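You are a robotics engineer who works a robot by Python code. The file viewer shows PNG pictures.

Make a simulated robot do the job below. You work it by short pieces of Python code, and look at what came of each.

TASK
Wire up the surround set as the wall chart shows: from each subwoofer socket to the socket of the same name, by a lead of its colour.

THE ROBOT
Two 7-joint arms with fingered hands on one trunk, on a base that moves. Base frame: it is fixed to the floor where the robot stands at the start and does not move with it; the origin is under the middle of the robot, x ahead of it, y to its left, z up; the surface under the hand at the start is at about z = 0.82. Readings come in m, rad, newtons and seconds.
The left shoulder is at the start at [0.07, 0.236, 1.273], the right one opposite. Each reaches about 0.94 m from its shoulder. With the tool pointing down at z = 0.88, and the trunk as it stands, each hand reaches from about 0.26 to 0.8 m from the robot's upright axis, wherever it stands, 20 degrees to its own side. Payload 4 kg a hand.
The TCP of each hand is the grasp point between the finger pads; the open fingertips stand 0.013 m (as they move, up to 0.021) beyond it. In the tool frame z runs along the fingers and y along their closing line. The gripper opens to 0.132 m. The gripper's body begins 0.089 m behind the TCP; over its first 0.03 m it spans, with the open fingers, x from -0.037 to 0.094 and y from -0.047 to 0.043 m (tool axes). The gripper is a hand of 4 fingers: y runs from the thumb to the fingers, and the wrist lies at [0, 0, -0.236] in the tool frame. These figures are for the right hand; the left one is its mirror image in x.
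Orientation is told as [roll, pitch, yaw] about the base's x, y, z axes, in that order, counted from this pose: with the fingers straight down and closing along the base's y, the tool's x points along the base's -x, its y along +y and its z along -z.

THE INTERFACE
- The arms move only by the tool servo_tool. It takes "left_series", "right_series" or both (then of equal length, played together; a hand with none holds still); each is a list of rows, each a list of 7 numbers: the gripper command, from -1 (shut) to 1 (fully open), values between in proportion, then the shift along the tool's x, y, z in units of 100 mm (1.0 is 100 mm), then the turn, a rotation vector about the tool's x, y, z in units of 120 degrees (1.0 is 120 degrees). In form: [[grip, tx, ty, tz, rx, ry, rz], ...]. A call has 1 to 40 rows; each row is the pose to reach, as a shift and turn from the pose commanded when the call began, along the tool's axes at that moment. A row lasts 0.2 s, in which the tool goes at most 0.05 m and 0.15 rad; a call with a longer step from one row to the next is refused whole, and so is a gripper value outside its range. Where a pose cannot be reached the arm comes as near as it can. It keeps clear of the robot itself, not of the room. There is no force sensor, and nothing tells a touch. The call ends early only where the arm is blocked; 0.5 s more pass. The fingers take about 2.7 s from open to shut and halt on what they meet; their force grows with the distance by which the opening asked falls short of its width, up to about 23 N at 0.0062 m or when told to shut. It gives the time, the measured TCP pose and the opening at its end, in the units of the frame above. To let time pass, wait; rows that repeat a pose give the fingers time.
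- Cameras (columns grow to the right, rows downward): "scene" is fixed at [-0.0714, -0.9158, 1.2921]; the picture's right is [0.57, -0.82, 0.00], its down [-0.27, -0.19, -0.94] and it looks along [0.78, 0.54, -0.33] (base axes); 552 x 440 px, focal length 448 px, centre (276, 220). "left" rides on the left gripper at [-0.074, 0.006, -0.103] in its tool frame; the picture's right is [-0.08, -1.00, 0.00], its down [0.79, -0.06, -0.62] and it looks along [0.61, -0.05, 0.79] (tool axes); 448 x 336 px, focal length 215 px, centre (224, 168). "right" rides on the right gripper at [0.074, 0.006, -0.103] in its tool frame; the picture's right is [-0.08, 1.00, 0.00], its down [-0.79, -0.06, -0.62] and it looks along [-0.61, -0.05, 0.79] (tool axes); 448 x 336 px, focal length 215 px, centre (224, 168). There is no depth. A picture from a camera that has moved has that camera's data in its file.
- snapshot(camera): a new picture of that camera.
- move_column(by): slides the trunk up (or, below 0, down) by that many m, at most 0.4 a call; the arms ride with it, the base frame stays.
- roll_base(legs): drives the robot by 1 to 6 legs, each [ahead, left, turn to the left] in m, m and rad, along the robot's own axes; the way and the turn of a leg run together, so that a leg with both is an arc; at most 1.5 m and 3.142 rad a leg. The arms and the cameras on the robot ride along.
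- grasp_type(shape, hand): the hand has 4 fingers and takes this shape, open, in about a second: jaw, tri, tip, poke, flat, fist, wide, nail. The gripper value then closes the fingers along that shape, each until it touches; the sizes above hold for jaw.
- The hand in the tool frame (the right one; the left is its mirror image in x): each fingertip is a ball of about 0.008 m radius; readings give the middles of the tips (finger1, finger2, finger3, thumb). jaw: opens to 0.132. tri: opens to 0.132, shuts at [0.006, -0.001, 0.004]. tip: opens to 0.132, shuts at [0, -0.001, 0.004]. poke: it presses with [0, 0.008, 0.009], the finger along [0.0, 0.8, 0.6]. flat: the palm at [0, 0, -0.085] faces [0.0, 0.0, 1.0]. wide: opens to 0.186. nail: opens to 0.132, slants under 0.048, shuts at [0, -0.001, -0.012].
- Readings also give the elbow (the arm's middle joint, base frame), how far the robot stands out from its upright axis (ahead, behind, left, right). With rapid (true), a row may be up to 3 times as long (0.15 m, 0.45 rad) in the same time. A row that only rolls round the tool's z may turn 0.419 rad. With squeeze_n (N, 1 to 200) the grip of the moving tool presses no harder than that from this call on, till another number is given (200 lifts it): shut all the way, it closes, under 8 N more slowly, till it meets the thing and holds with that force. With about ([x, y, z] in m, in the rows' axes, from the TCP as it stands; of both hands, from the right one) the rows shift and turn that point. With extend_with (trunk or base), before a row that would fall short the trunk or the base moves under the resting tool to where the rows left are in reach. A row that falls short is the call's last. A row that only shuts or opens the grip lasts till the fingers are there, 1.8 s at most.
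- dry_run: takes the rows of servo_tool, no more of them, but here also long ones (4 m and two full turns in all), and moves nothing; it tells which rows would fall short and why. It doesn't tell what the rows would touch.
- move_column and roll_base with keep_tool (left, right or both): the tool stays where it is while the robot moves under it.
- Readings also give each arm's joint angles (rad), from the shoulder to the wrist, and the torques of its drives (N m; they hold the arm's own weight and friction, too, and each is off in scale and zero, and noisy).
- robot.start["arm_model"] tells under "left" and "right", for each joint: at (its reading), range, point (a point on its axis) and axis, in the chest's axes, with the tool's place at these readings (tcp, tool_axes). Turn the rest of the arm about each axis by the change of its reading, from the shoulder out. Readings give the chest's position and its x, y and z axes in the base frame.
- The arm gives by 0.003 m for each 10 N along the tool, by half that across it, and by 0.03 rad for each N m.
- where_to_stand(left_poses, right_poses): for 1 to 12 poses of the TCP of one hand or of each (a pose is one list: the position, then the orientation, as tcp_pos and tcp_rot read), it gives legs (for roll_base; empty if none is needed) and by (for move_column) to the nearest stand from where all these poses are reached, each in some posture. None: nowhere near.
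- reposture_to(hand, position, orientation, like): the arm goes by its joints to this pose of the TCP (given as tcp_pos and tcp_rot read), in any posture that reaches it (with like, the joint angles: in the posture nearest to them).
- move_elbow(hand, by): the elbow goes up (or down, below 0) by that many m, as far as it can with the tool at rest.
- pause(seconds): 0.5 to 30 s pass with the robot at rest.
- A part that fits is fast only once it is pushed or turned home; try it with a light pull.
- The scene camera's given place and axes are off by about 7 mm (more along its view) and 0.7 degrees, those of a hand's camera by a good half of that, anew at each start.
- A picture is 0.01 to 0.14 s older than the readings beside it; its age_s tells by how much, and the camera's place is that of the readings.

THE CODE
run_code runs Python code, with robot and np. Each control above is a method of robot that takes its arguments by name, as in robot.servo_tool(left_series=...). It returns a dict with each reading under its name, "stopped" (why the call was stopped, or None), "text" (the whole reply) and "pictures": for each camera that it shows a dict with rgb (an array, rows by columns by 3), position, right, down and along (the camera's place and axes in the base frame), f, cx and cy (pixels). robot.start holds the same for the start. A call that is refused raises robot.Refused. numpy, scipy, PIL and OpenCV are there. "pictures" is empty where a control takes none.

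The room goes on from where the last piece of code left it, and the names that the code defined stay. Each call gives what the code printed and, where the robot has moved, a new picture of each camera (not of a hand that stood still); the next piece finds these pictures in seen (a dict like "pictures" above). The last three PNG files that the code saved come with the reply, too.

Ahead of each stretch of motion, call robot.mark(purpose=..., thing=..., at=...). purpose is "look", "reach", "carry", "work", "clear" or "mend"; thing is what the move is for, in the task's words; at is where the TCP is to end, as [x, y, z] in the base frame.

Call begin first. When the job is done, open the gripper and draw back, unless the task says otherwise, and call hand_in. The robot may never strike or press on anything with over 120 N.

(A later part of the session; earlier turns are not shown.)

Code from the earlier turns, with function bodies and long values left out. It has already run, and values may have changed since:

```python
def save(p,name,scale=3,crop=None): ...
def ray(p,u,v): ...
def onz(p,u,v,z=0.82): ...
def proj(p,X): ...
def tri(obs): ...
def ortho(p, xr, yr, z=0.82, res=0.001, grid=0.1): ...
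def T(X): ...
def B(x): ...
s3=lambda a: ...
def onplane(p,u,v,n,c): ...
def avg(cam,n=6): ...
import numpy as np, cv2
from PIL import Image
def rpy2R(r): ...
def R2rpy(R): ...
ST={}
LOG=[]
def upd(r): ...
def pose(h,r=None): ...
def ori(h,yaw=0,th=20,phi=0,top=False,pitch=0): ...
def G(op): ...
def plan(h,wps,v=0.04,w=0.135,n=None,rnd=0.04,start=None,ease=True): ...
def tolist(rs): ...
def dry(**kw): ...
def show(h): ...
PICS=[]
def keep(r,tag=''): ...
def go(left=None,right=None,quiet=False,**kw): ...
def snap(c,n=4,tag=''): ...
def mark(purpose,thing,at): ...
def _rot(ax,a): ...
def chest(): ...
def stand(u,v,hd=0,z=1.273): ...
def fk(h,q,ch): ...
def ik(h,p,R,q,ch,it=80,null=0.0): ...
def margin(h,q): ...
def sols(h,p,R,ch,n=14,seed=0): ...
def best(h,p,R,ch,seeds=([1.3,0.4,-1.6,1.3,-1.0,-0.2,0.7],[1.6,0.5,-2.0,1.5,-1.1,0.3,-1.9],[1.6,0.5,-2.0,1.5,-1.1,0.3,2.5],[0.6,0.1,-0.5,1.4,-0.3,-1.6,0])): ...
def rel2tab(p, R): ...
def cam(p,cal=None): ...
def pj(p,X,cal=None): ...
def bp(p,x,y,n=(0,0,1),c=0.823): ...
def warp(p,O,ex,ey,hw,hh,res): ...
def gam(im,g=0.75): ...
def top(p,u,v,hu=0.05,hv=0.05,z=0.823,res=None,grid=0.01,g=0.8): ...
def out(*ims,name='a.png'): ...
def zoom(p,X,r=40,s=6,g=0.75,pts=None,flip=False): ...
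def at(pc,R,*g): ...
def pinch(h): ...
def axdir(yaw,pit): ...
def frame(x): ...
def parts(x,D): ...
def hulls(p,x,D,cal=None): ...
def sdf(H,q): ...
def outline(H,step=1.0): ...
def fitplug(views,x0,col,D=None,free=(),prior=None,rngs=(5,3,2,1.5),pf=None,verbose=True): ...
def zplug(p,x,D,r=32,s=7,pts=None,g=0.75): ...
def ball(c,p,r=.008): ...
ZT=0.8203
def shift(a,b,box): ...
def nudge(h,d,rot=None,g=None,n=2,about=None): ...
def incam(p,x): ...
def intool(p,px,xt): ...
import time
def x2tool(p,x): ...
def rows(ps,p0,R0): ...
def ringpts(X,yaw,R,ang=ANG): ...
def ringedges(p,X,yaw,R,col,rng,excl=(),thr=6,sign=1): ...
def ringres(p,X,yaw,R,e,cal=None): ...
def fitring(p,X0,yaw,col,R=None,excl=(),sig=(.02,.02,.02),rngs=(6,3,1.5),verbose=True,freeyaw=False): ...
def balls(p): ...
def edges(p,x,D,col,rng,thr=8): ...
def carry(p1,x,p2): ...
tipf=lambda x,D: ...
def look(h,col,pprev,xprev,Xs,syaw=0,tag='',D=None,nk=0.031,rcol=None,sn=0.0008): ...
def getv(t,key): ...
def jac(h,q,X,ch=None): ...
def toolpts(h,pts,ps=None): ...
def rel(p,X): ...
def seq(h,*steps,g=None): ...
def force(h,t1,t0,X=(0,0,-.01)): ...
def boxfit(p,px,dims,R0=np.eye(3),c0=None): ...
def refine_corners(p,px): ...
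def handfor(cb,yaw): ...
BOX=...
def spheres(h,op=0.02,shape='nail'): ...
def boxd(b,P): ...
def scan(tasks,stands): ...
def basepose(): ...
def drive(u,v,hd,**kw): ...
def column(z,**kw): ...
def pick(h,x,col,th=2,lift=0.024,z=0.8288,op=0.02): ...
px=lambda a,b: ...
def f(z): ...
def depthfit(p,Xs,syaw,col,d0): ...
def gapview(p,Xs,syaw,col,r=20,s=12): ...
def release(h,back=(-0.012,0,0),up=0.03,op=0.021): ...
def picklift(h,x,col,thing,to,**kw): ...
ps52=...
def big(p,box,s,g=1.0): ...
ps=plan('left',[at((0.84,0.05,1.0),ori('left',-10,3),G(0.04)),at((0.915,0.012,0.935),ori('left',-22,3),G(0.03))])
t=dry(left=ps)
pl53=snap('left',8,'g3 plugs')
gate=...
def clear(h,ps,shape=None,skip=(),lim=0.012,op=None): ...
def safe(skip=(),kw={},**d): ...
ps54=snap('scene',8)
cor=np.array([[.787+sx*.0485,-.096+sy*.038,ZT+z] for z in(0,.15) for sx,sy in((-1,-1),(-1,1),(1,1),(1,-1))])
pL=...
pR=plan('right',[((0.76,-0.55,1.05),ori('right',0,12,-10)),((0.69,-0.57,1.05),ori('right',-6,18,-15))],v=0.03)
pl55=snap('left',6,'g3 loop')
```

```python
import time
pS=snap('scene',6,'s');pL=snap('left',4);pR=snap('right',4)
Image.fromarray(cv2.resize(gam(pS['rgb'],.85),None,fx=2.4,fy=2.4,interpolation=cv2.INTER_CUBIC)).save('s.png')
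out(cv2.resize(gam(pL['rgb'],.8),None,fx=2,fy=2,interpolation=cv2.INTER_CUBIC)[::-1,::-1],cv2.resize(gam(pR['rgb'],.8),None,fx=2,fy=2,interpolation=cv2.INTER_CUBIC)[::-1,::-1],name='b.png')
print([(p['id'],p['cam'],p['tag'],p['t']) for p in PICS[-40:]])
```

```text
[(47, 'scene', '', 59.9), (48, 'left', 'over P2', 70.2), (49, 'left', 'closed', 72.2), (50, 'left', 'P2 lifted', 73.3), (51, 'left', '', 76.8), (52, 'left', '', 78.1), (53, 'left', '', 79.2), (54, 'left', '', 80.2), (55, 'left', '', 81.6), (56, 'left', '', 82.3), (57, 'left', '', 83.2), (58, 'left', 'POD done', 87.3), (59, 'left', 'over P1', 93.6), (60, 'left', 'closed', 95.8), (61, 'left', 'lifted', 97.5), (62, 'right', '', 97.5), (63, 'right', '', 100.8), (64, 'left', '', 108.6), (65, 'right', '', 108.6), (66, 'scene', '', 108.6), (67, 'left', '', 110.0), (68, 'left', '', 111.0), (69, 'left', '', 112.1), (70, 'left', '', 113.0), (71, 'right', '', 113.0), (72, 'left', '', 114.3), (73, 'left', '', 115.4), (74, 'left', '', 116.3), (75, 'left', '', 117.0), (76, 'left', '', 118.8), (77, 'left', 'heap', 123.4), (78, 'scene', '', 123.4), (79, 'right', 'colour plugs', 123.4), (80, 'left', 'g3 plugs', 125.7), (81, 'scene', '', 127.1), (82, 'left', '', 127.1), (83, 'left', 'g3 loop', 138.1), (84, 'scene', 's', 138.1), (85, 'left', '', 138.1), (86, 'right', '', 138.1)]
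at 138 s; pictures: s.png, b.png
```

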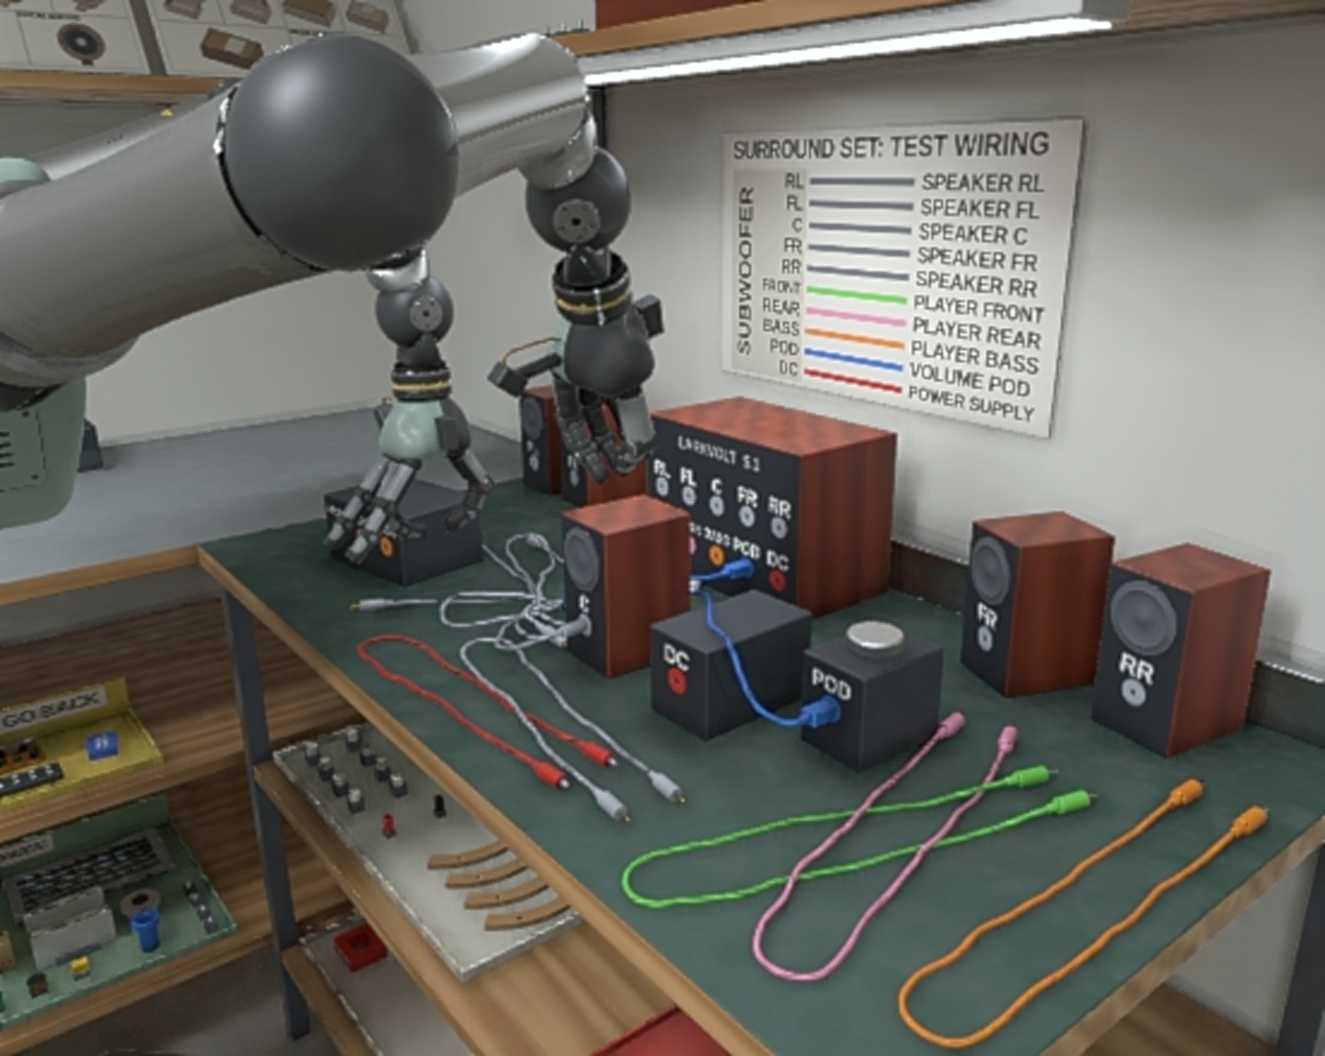

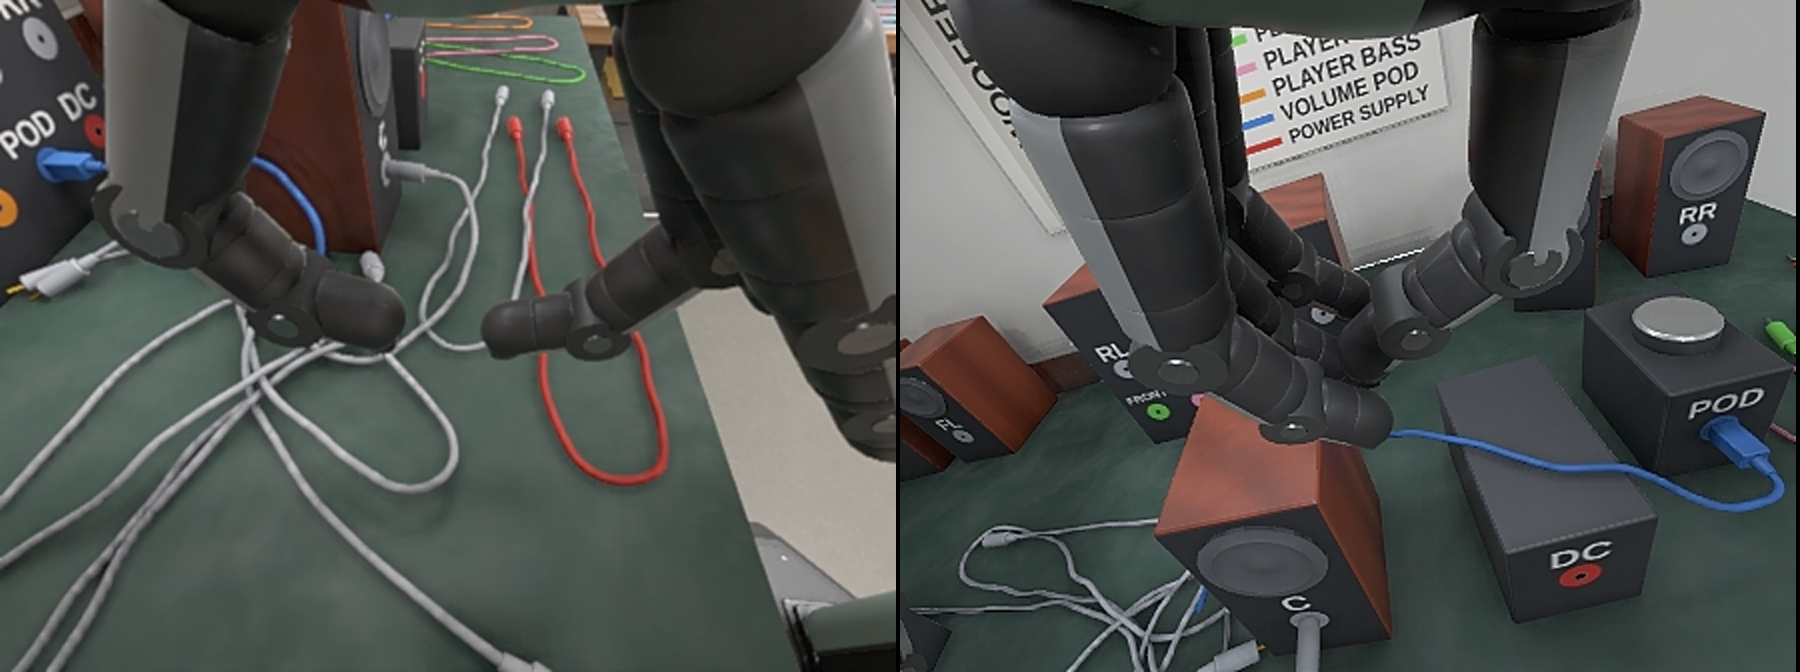

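```python
out(top(PICS[77],0.80,0.08,0.20,0.22,z=0.824,res=0.0005,grid=0.05),top(PICS[82],0.80,0.08,0.20,0.22,z=0.824,res=0.0005,grid=0.05),name='a.png')
out(top(PICS[80],0.80,0.08,0.20,0.22,z=0.824,res=0.0005,grid=0.05),top(PICS[85],0.80,0.08,0.20,0.22,z=0.824,res=0.0005,grid=0.05),name='b.png')
```

```text
at 138 s; pictures: a.png, b.png
```

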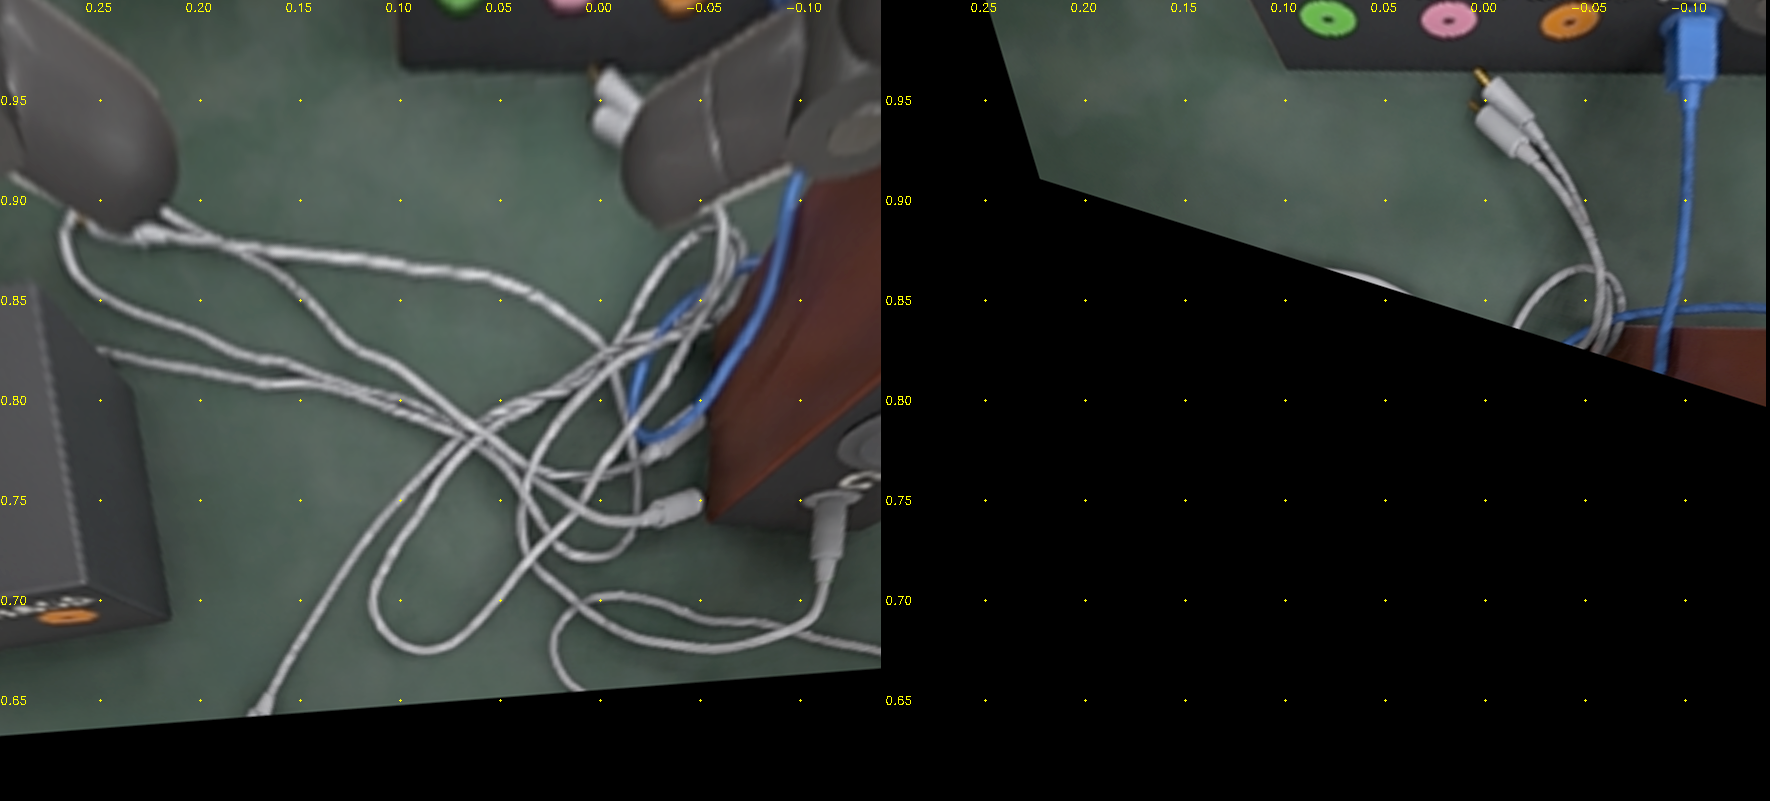

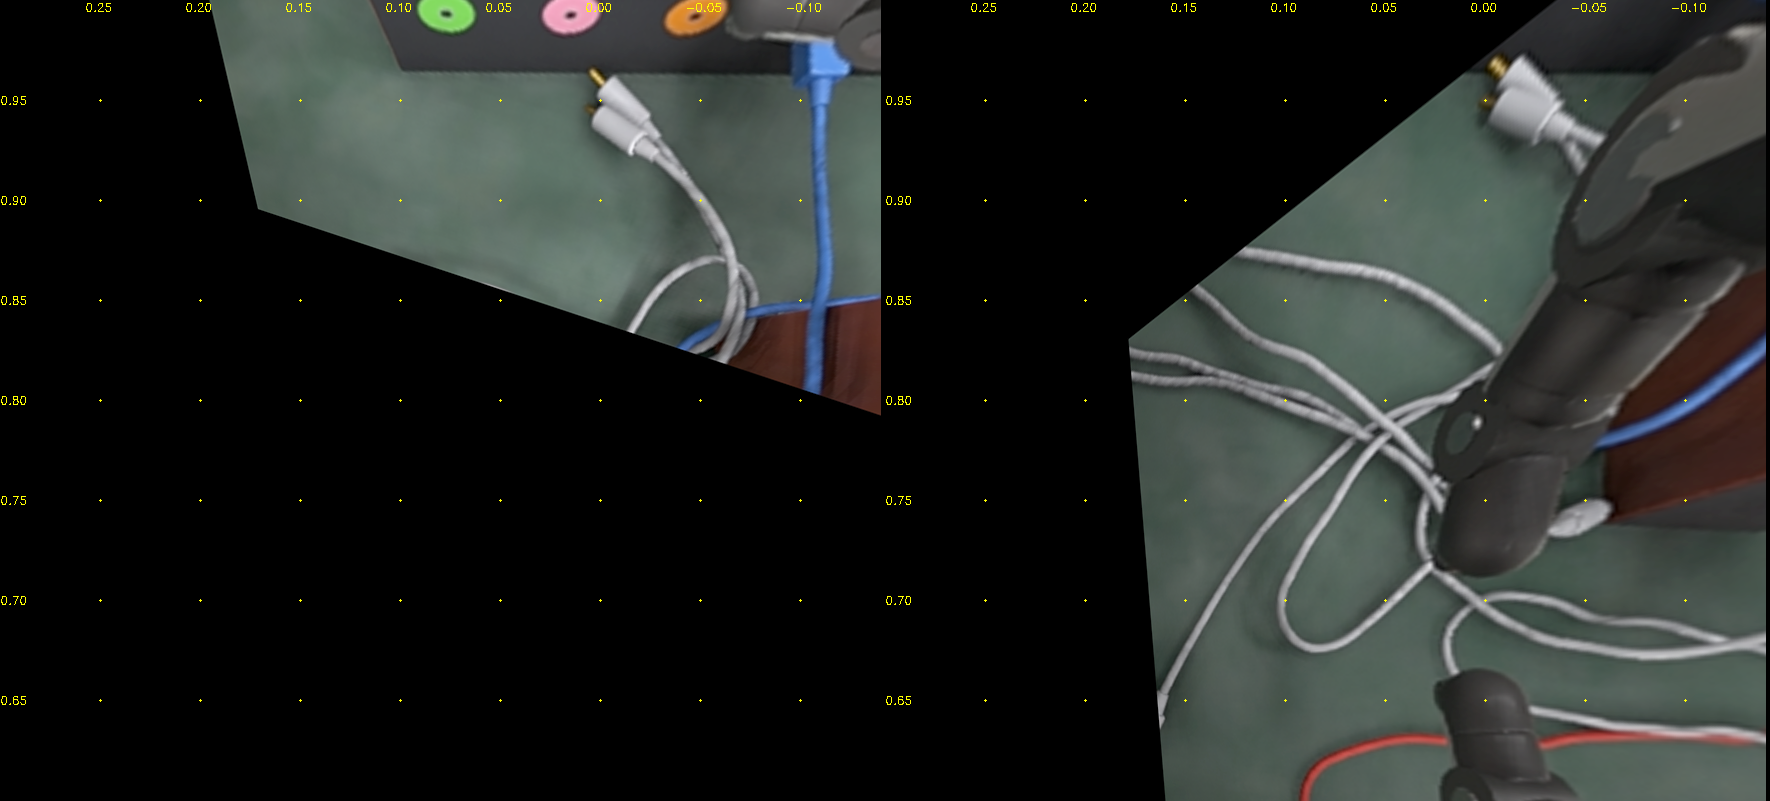

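```python
ims=[]
for z in (0.823,0.830,0.837,0.844):
    a=top(PICS[77],0.71,0.07,0.055,0.06,z=z,res=0.0003,grid=0.02);b=top(PICS[85],0.71,0.07,0.055,0.06,z=z,res=0.0003,grid=0.02)
    m=a.copy();m[...,0]=b[...,0];ims.append(m)
out(*ims)
print(cam(PICS[77])[0],cam(PICS[85])[0])
out(zoom(PICS[77],(0.80,0.0,0.83),70,7,flip=True),zoom(PICS[86],(0.80,0.0,0.83),70,7,flip=True),name='b.png')
```

```text
[0.6298 0.0759 1.1708] [0.6719 0.173  1.0174]
at 138 s; pictures: a.png, b.png
```

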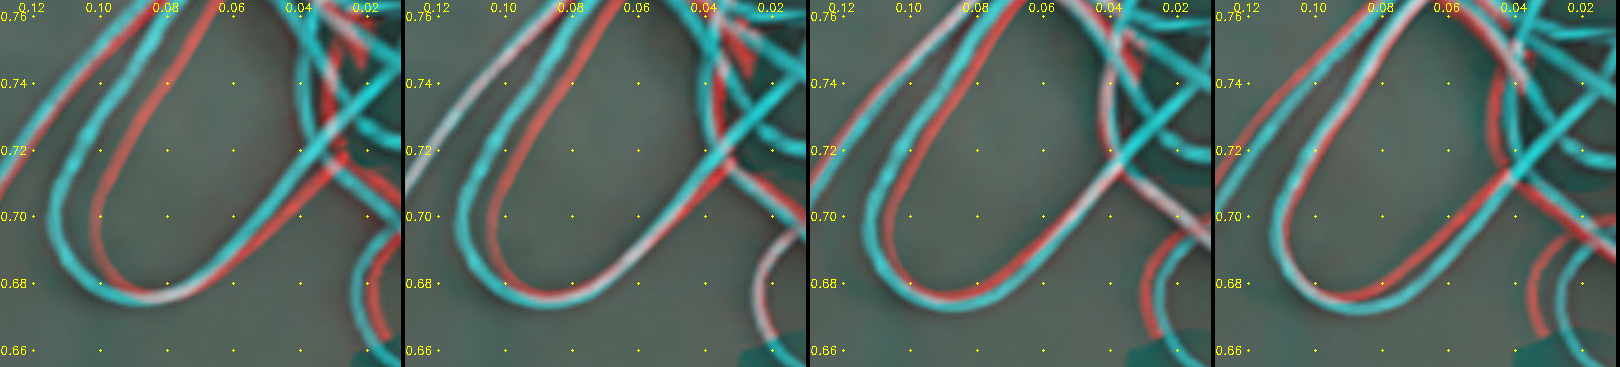

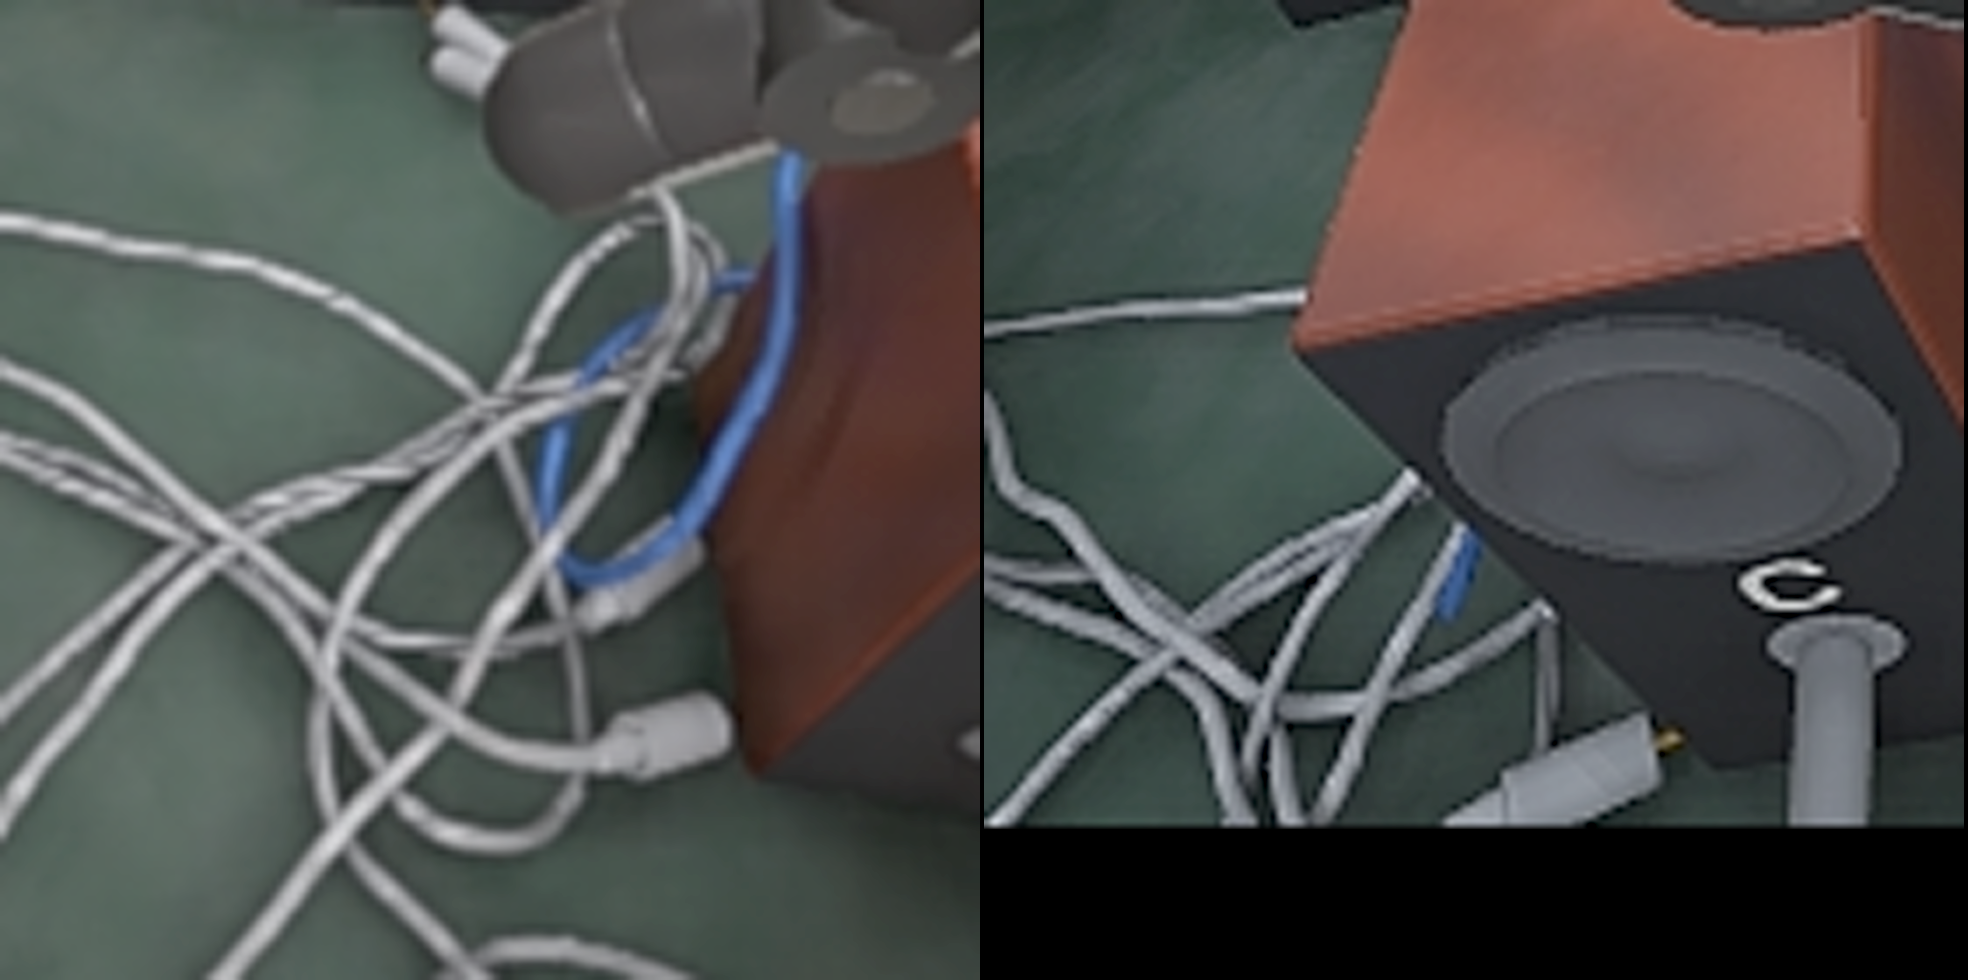

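```python
Rg=ori('left',-90,2)
gp=np.array([0.6755,0.088,0.853])
mark('reach','grey lead (bend), to free its plugs from under the subwoofer sockets',gp-[0,0,.035])
ps=plan('left',[at(gp,Rg,G(0.02))],v=0.025)
r=safe(left=ps)
time.sleep(.4);p1=snap('left',4,'over g3 bend')
ims=[]
for z in (0.823,0.829,0.835,0.841):
    a=top(p1,0.70,0.08,0.045,0.05,z=z,res=0.00025,grid=0.02);b=top(PICS[85],0.70,0.08,0.045,0.05,z=z,res=0.00025,grid=0.02)
    m=a.copy();m[...,0]=b[...,0];ims.append(m)
out(*ims)
```

```text
left 5 rows; near: 
t 140.1 rows 5 err mm [0.1 1.1 0.2] deg [ 0.11 -0.17  0.29]
left tcp [0.6731 0.0887 0.841 ] z [ 0.003 -0.033 -0.999] y [-1.    -0.005 -0.003] open 0.0202 q [ 1.82  0.   -2.04  1.71 -1.04  0.17  0.13] elbow [0.63 0.35 1.28]
at 140 s; pictures: scene, left, a.png
```

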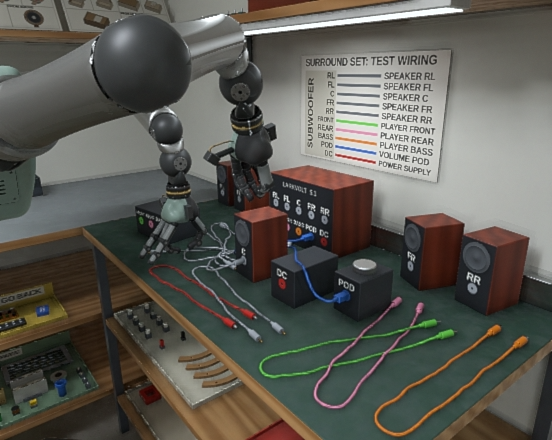

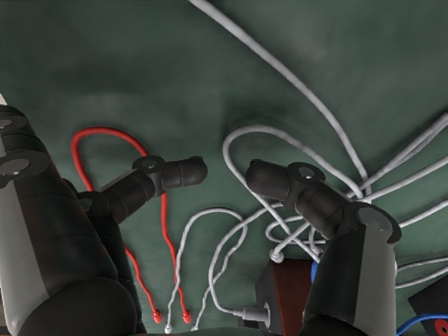

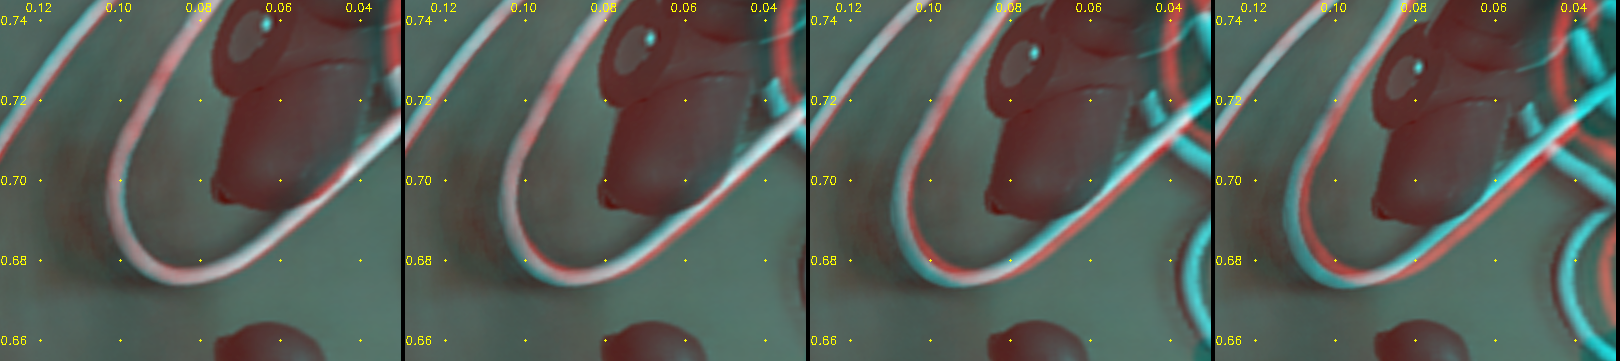

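```python
gp=np.array([0.6757,0.084,0.8298])
ps=plan('left',[at(gp,Rg,G(0.02))],v=0.012)
ps+=[(ps[-1][0],Rg,-1.0)]
clear('left',ps)
r=go(left=ps,squeeze_n=5);time.sleep(.8);p2=snap('left',4,'closed on g3')
r=upd(robot.snapshot(camera='left'));print(ST['left_opening'],ST['left_fingertips'],pinch('left'))
out(zoom(p2,pinch('left'),60,7,flip=True))
```

```text
left 5 rows; near: bench-spare -1mm@3, bench-tip 1mm@3, bench-thumb 9mm@3, bench-finger 9mm@3
t 142.7 rows 5 err mm [ 0.4 -0.2  1.8] deg [-0.18  0.4  -0.31]
left tcp [0.6736 0.0834 0.8194] z [-0.007 -0.038 -0.999] y [-1.     0.005  0.007] open 0.0 q [ 1.77 -0.02 -2.06  1.67 -1.02  0.15  0.11] elbow [0.63 0.34 1.27]
0.0 [[-0.023, 0.1033, -0.0124], [0.0001, 0.0052, -0.0085], [0.023, 0.1002, -0.0106], [-0.0002, -0.0098, -0.0099]] [0.6761 0.0838 0.8316]
at 143 s; pictures: scene, left, a.png
```

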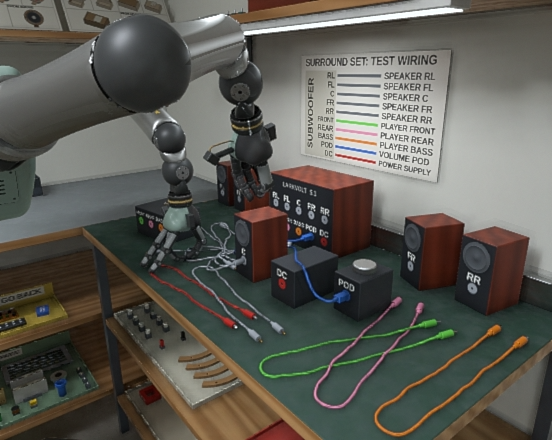

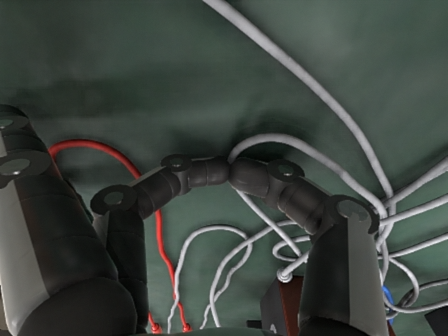

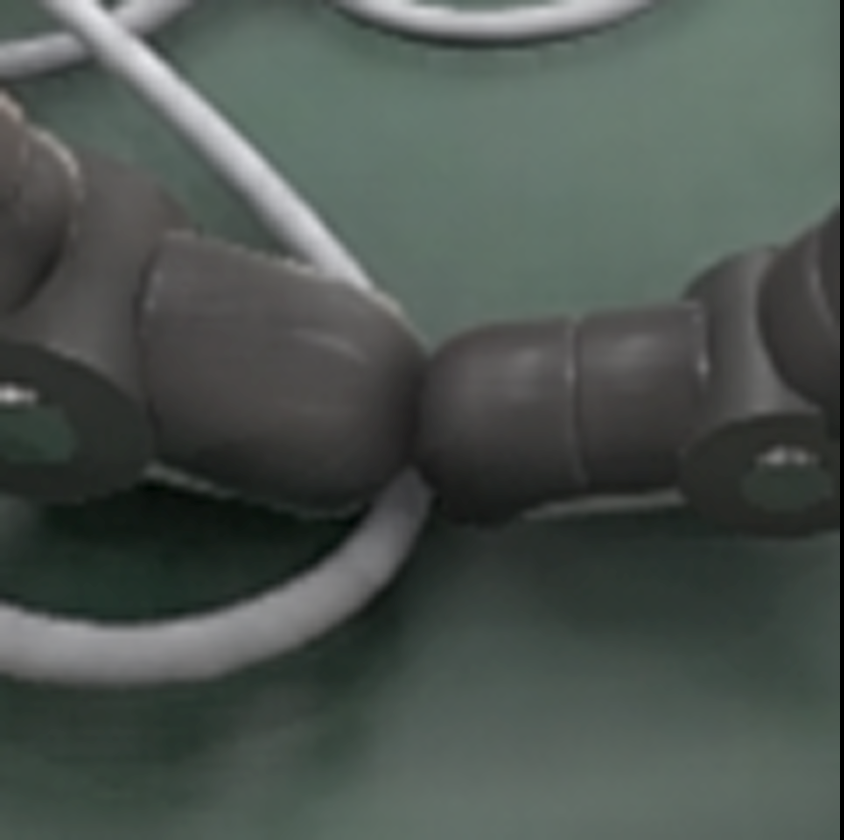

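```python
mark('carry','grey lead (bend)',(0.675,0.09,0.835))
r=go(left=nudge('left',(0,0,0.014),n=2),quiet=True);time.sleep(.4);p3=snap('left',4,'lift g3')
print(ST['left_opening'],ST['left_fingertips'],pinch('left'))
out(zoom(p3,pinch('left'),60,7,flip=True),zoom(p2,pj(p3,pinch('left')),60,7,flip=True))
```

```text
0.0 [[-0.0227, 0.0854, -0.0001], [0.0, 0.0047, -0.0092], [0.0225, 0.0917, -0.0023], [0.0004, -0.0098, -0.0109]] [0.6738 0.0835 0.8439]
at 144 s; pictures: scene, left, a.png
```

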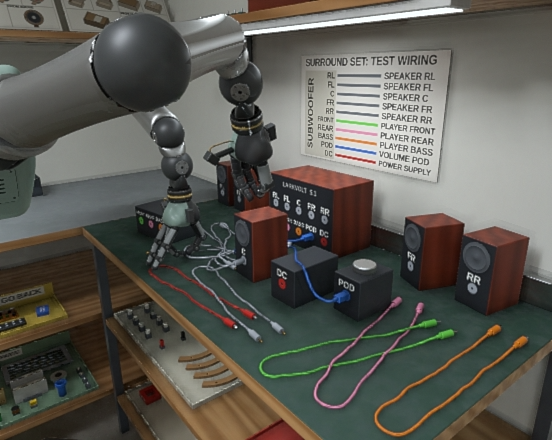

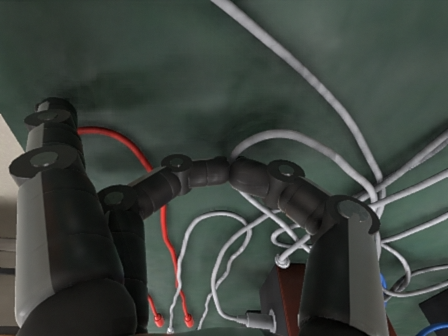

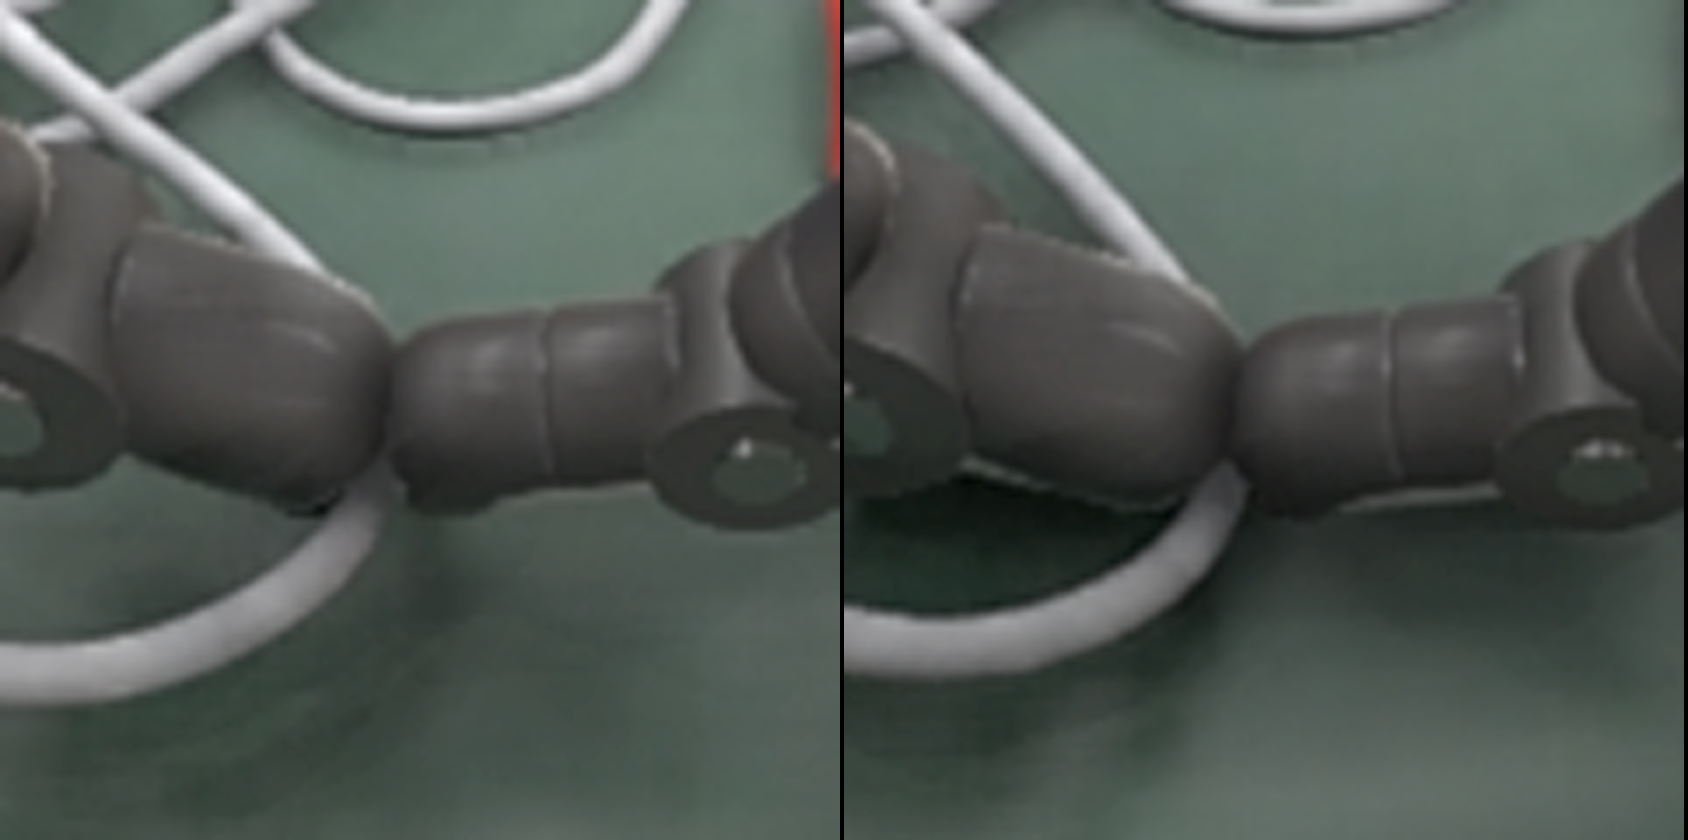

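```python
time.sleep(1.0);r=upd(robot.snapshot(camera='left'));print(r['text'][:900])
p4=snap('left',4)
out(cv2.resize(gam(p4['rgb'],.8),None,fx=2,fy=2,interpolation=cv2.INTER_CUBIC)[::-1,::-1],zoom(snap('scene',4),pinch('left'),55,6))
```

```text
taken
at 144 s; pictures: a.png
```

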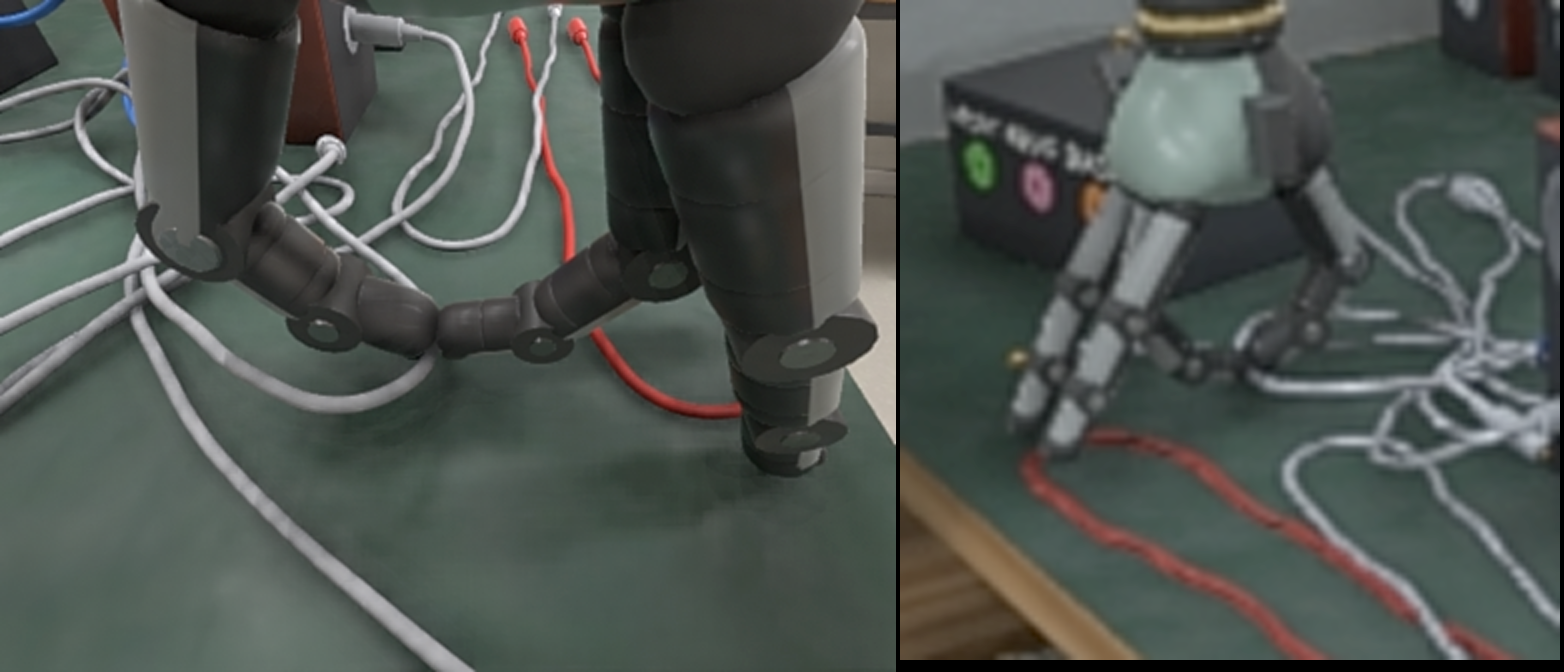

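```python
T0=LOG[-1]
mark('carry','grey lead (bend), drawn out of the heap',(0.60,0.165,0.875))
ps=plan('left',[at((0.66,0.10,0.868),Rg),at((0.60,0.165,0.888),ori('left',-92,2))],v=0.025)
r=safe(left=ps,kw=dict(squeeze_n=12));time.sleep(.4);p5=snap('left',4,'g3 stage1');s5=snap('scene',4)
print(ST['left_opening'],ST['left_fingertips'])
out(cv2.resize(gam(p5['rgb'],.8),None,fx=2,fy=2,interpolation=cv2.INTER_CUBIC)[::-1,::-1],zoom(s5,(0.75,0.05,0.85),75,5))
```

```text
left 7 rows; near: 
t 145.5 rows 7 err mm [1.7 0.8 1.8] deg [ 0.39 -0.13 -0.01]
left tcp [0.5992 0.1654 0.8776] z [ 0.001 -0.028 -1.   ] y [-0.999  0.035 -0.002] open 0.0 q [ 1.93  0.22 -2.01  2.15 -1.06  0.1   0.27] elbow [0.62 0.43 1.32]
0.0 [[-0.0239, 0.0777, 0.0039], [0.0, 0.0045, -0.01], [0.0232, 0.0778, 0.0038], [0.0004, -0.0098, -0.0109]]
at 146 s; pictures: scene, left, a.png
```

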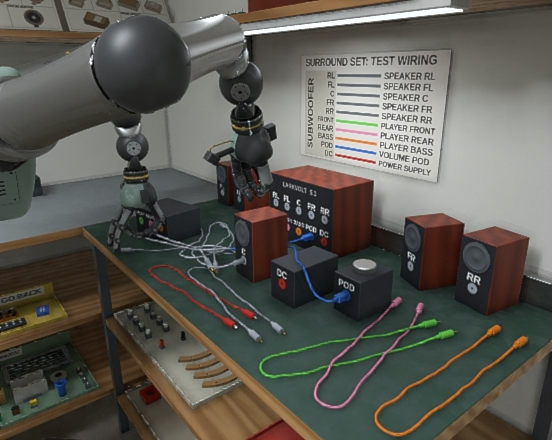

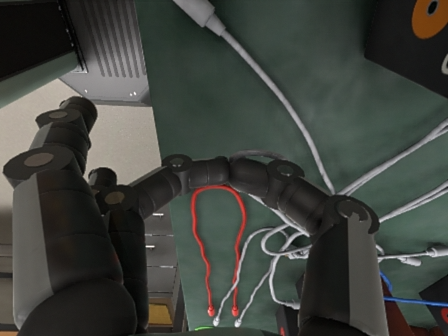

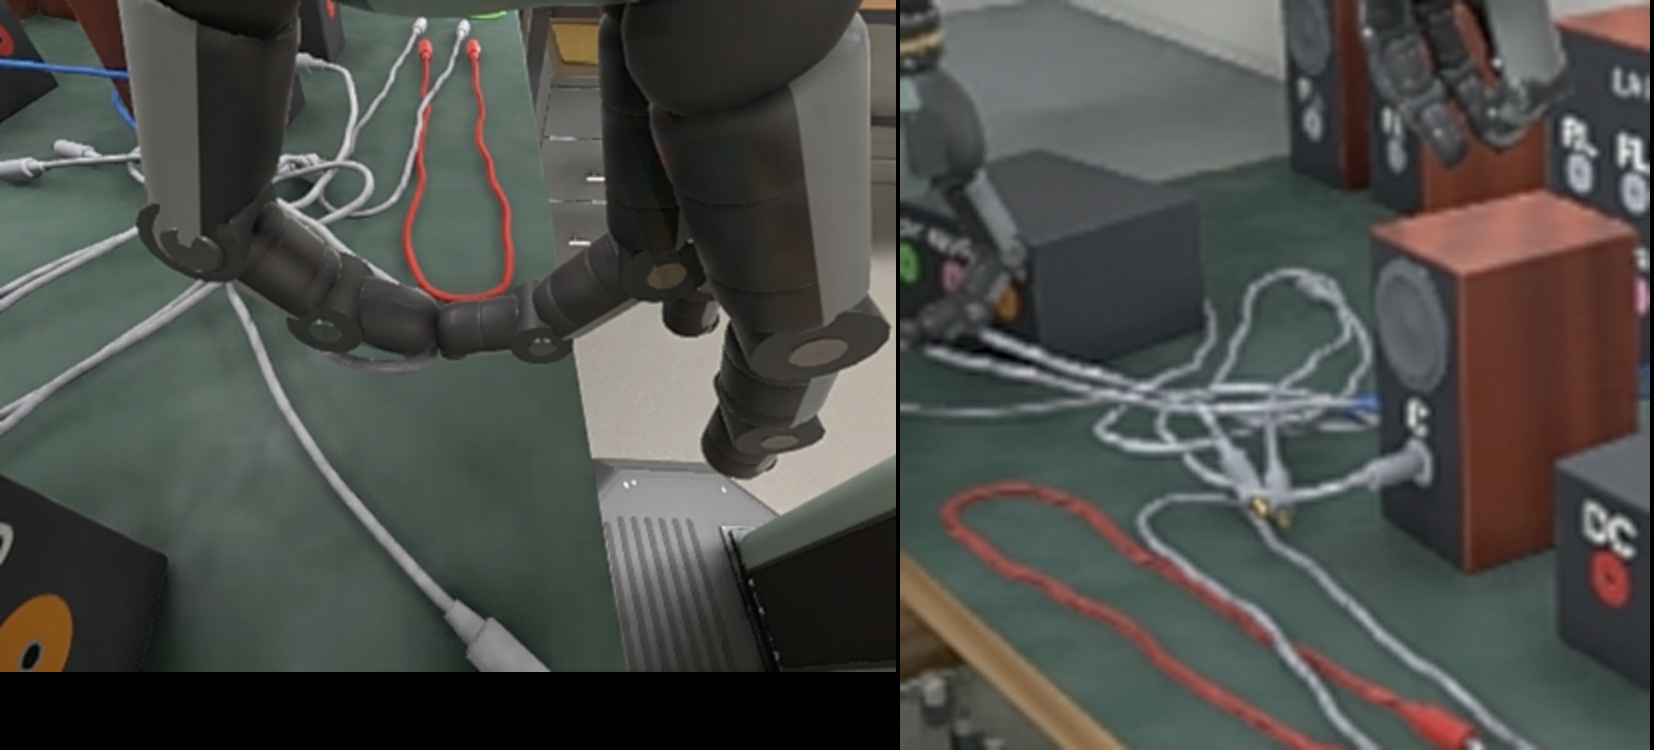

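```python
r5=snap('right',4)
out(cv2.resize(gam(r5['rgb'],.8),None,fx=2,fy=2,interpolation=cv2.INTER_CUBIC)[::-1,::-1],big(p5,(240,180,448,336),4.3,.8))
out(top(p5,0.80,0.06,0.19,0.2,z=0.828,res=0.0005,grid=0.05),zoom(s5,(0.80,-0.12,0.85),75,5),name='b.png')
```

```text
at 146 s; pictures: a.png, b.png
```

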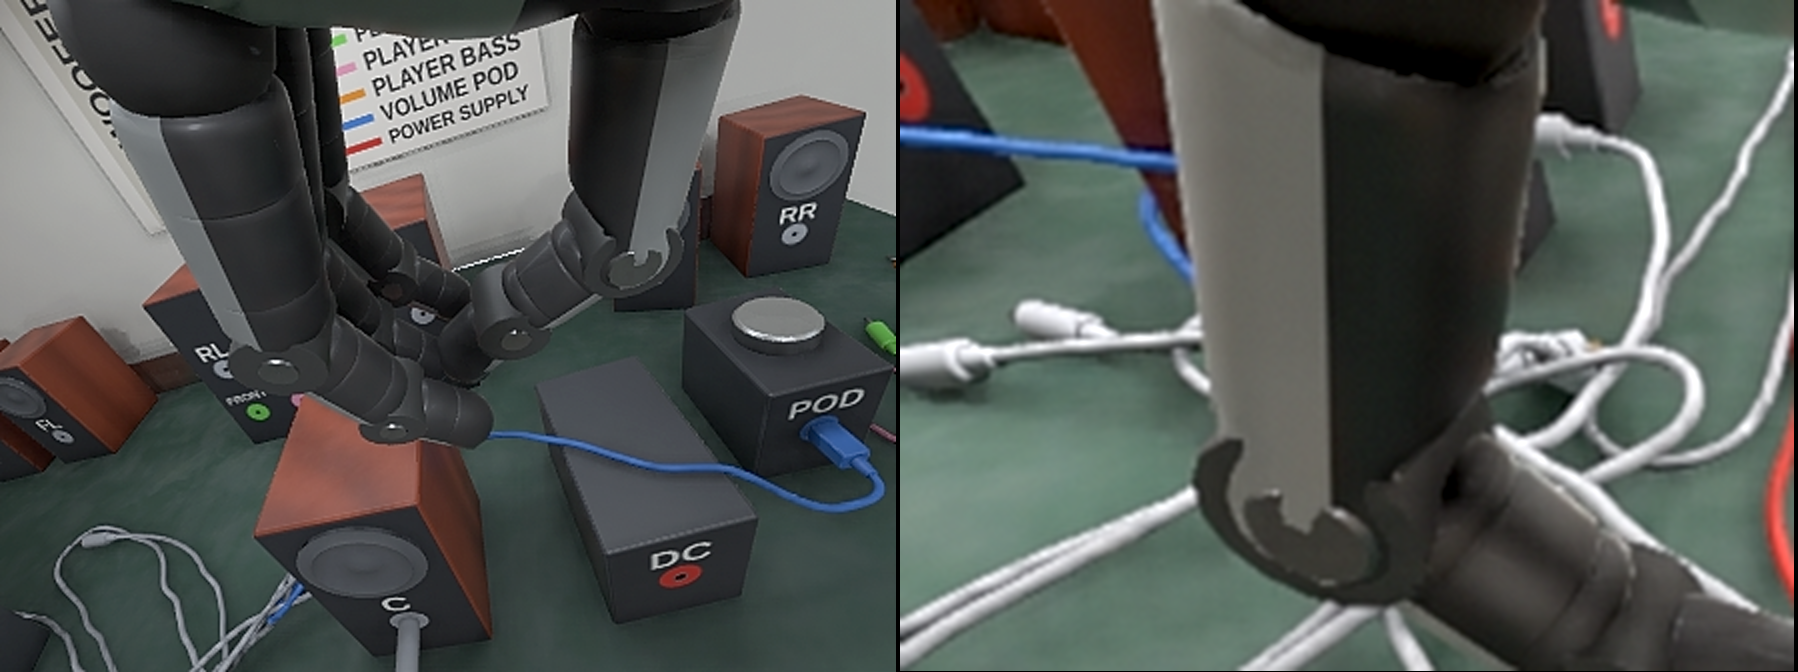

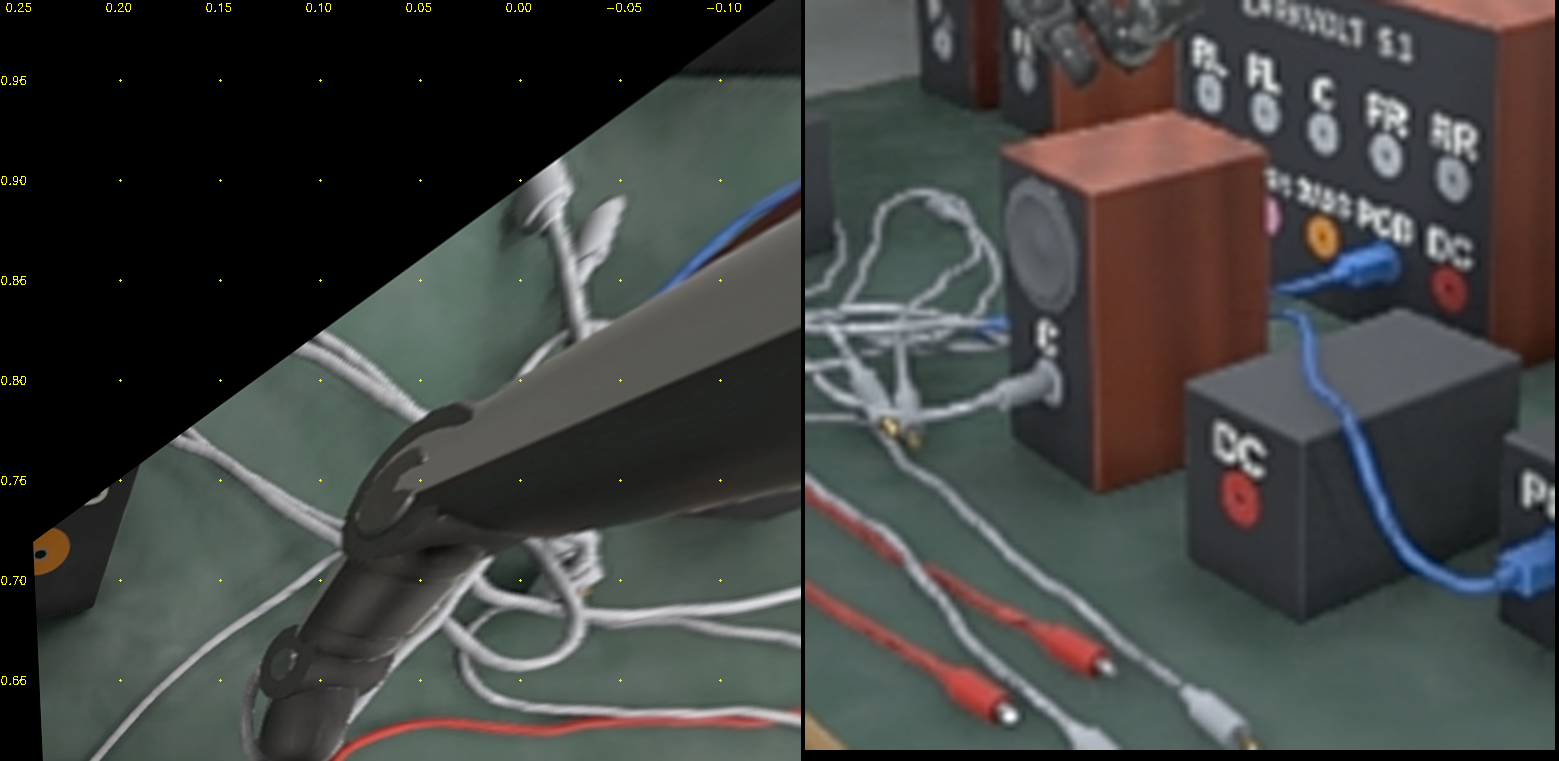

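```python
mark('carry','grey lead (bend), drawn out of the heap',(0.64,0.26,0.97))
ps=plan('left',[at((0.64,0.26,0.985),ori('left',-115,2))],v=0.025)
r=safe(left=ps);time.sleep(.4);p6=snap('left',4,'g3 stage2');s6=snap('scene',4);r6=snap('right',4)
force('left',LOG[-1],T0)
out(cv2.resize(gam(p6['rgb'],.8),None,fx=2,fy=2,interpolation=cv2.INTER_CUBIC)[::-1,::-1],zoom(s6,(0.75,0.05,0.88),75,5))
out(big(r6,(200,0,448,130),5,.8),name='b.png')
```

```text
left 8 rows; near: 
t 147.8 rows 8 err mm [-1.1 -0.5 -3.2] deg [-0.06  0.15 -0.28]
left tcp [0.6365 0.2601 0.9696] z [-0.018 -0.033 -0.999] y [-0.904  0.427  0.002] open 0.0 q [ 2.17  0.54 -2.03  2.21 -1.13  0.35 -0.38] elbow [0.56 0.54 1.38]
force on hand [ 0.3 -1.7  4.1] resid [-1.9 -3.8  1.4 -2.3 -1.   0.6  1.8]
at 149 s; pictures: scene, left, a.png, b.png
```

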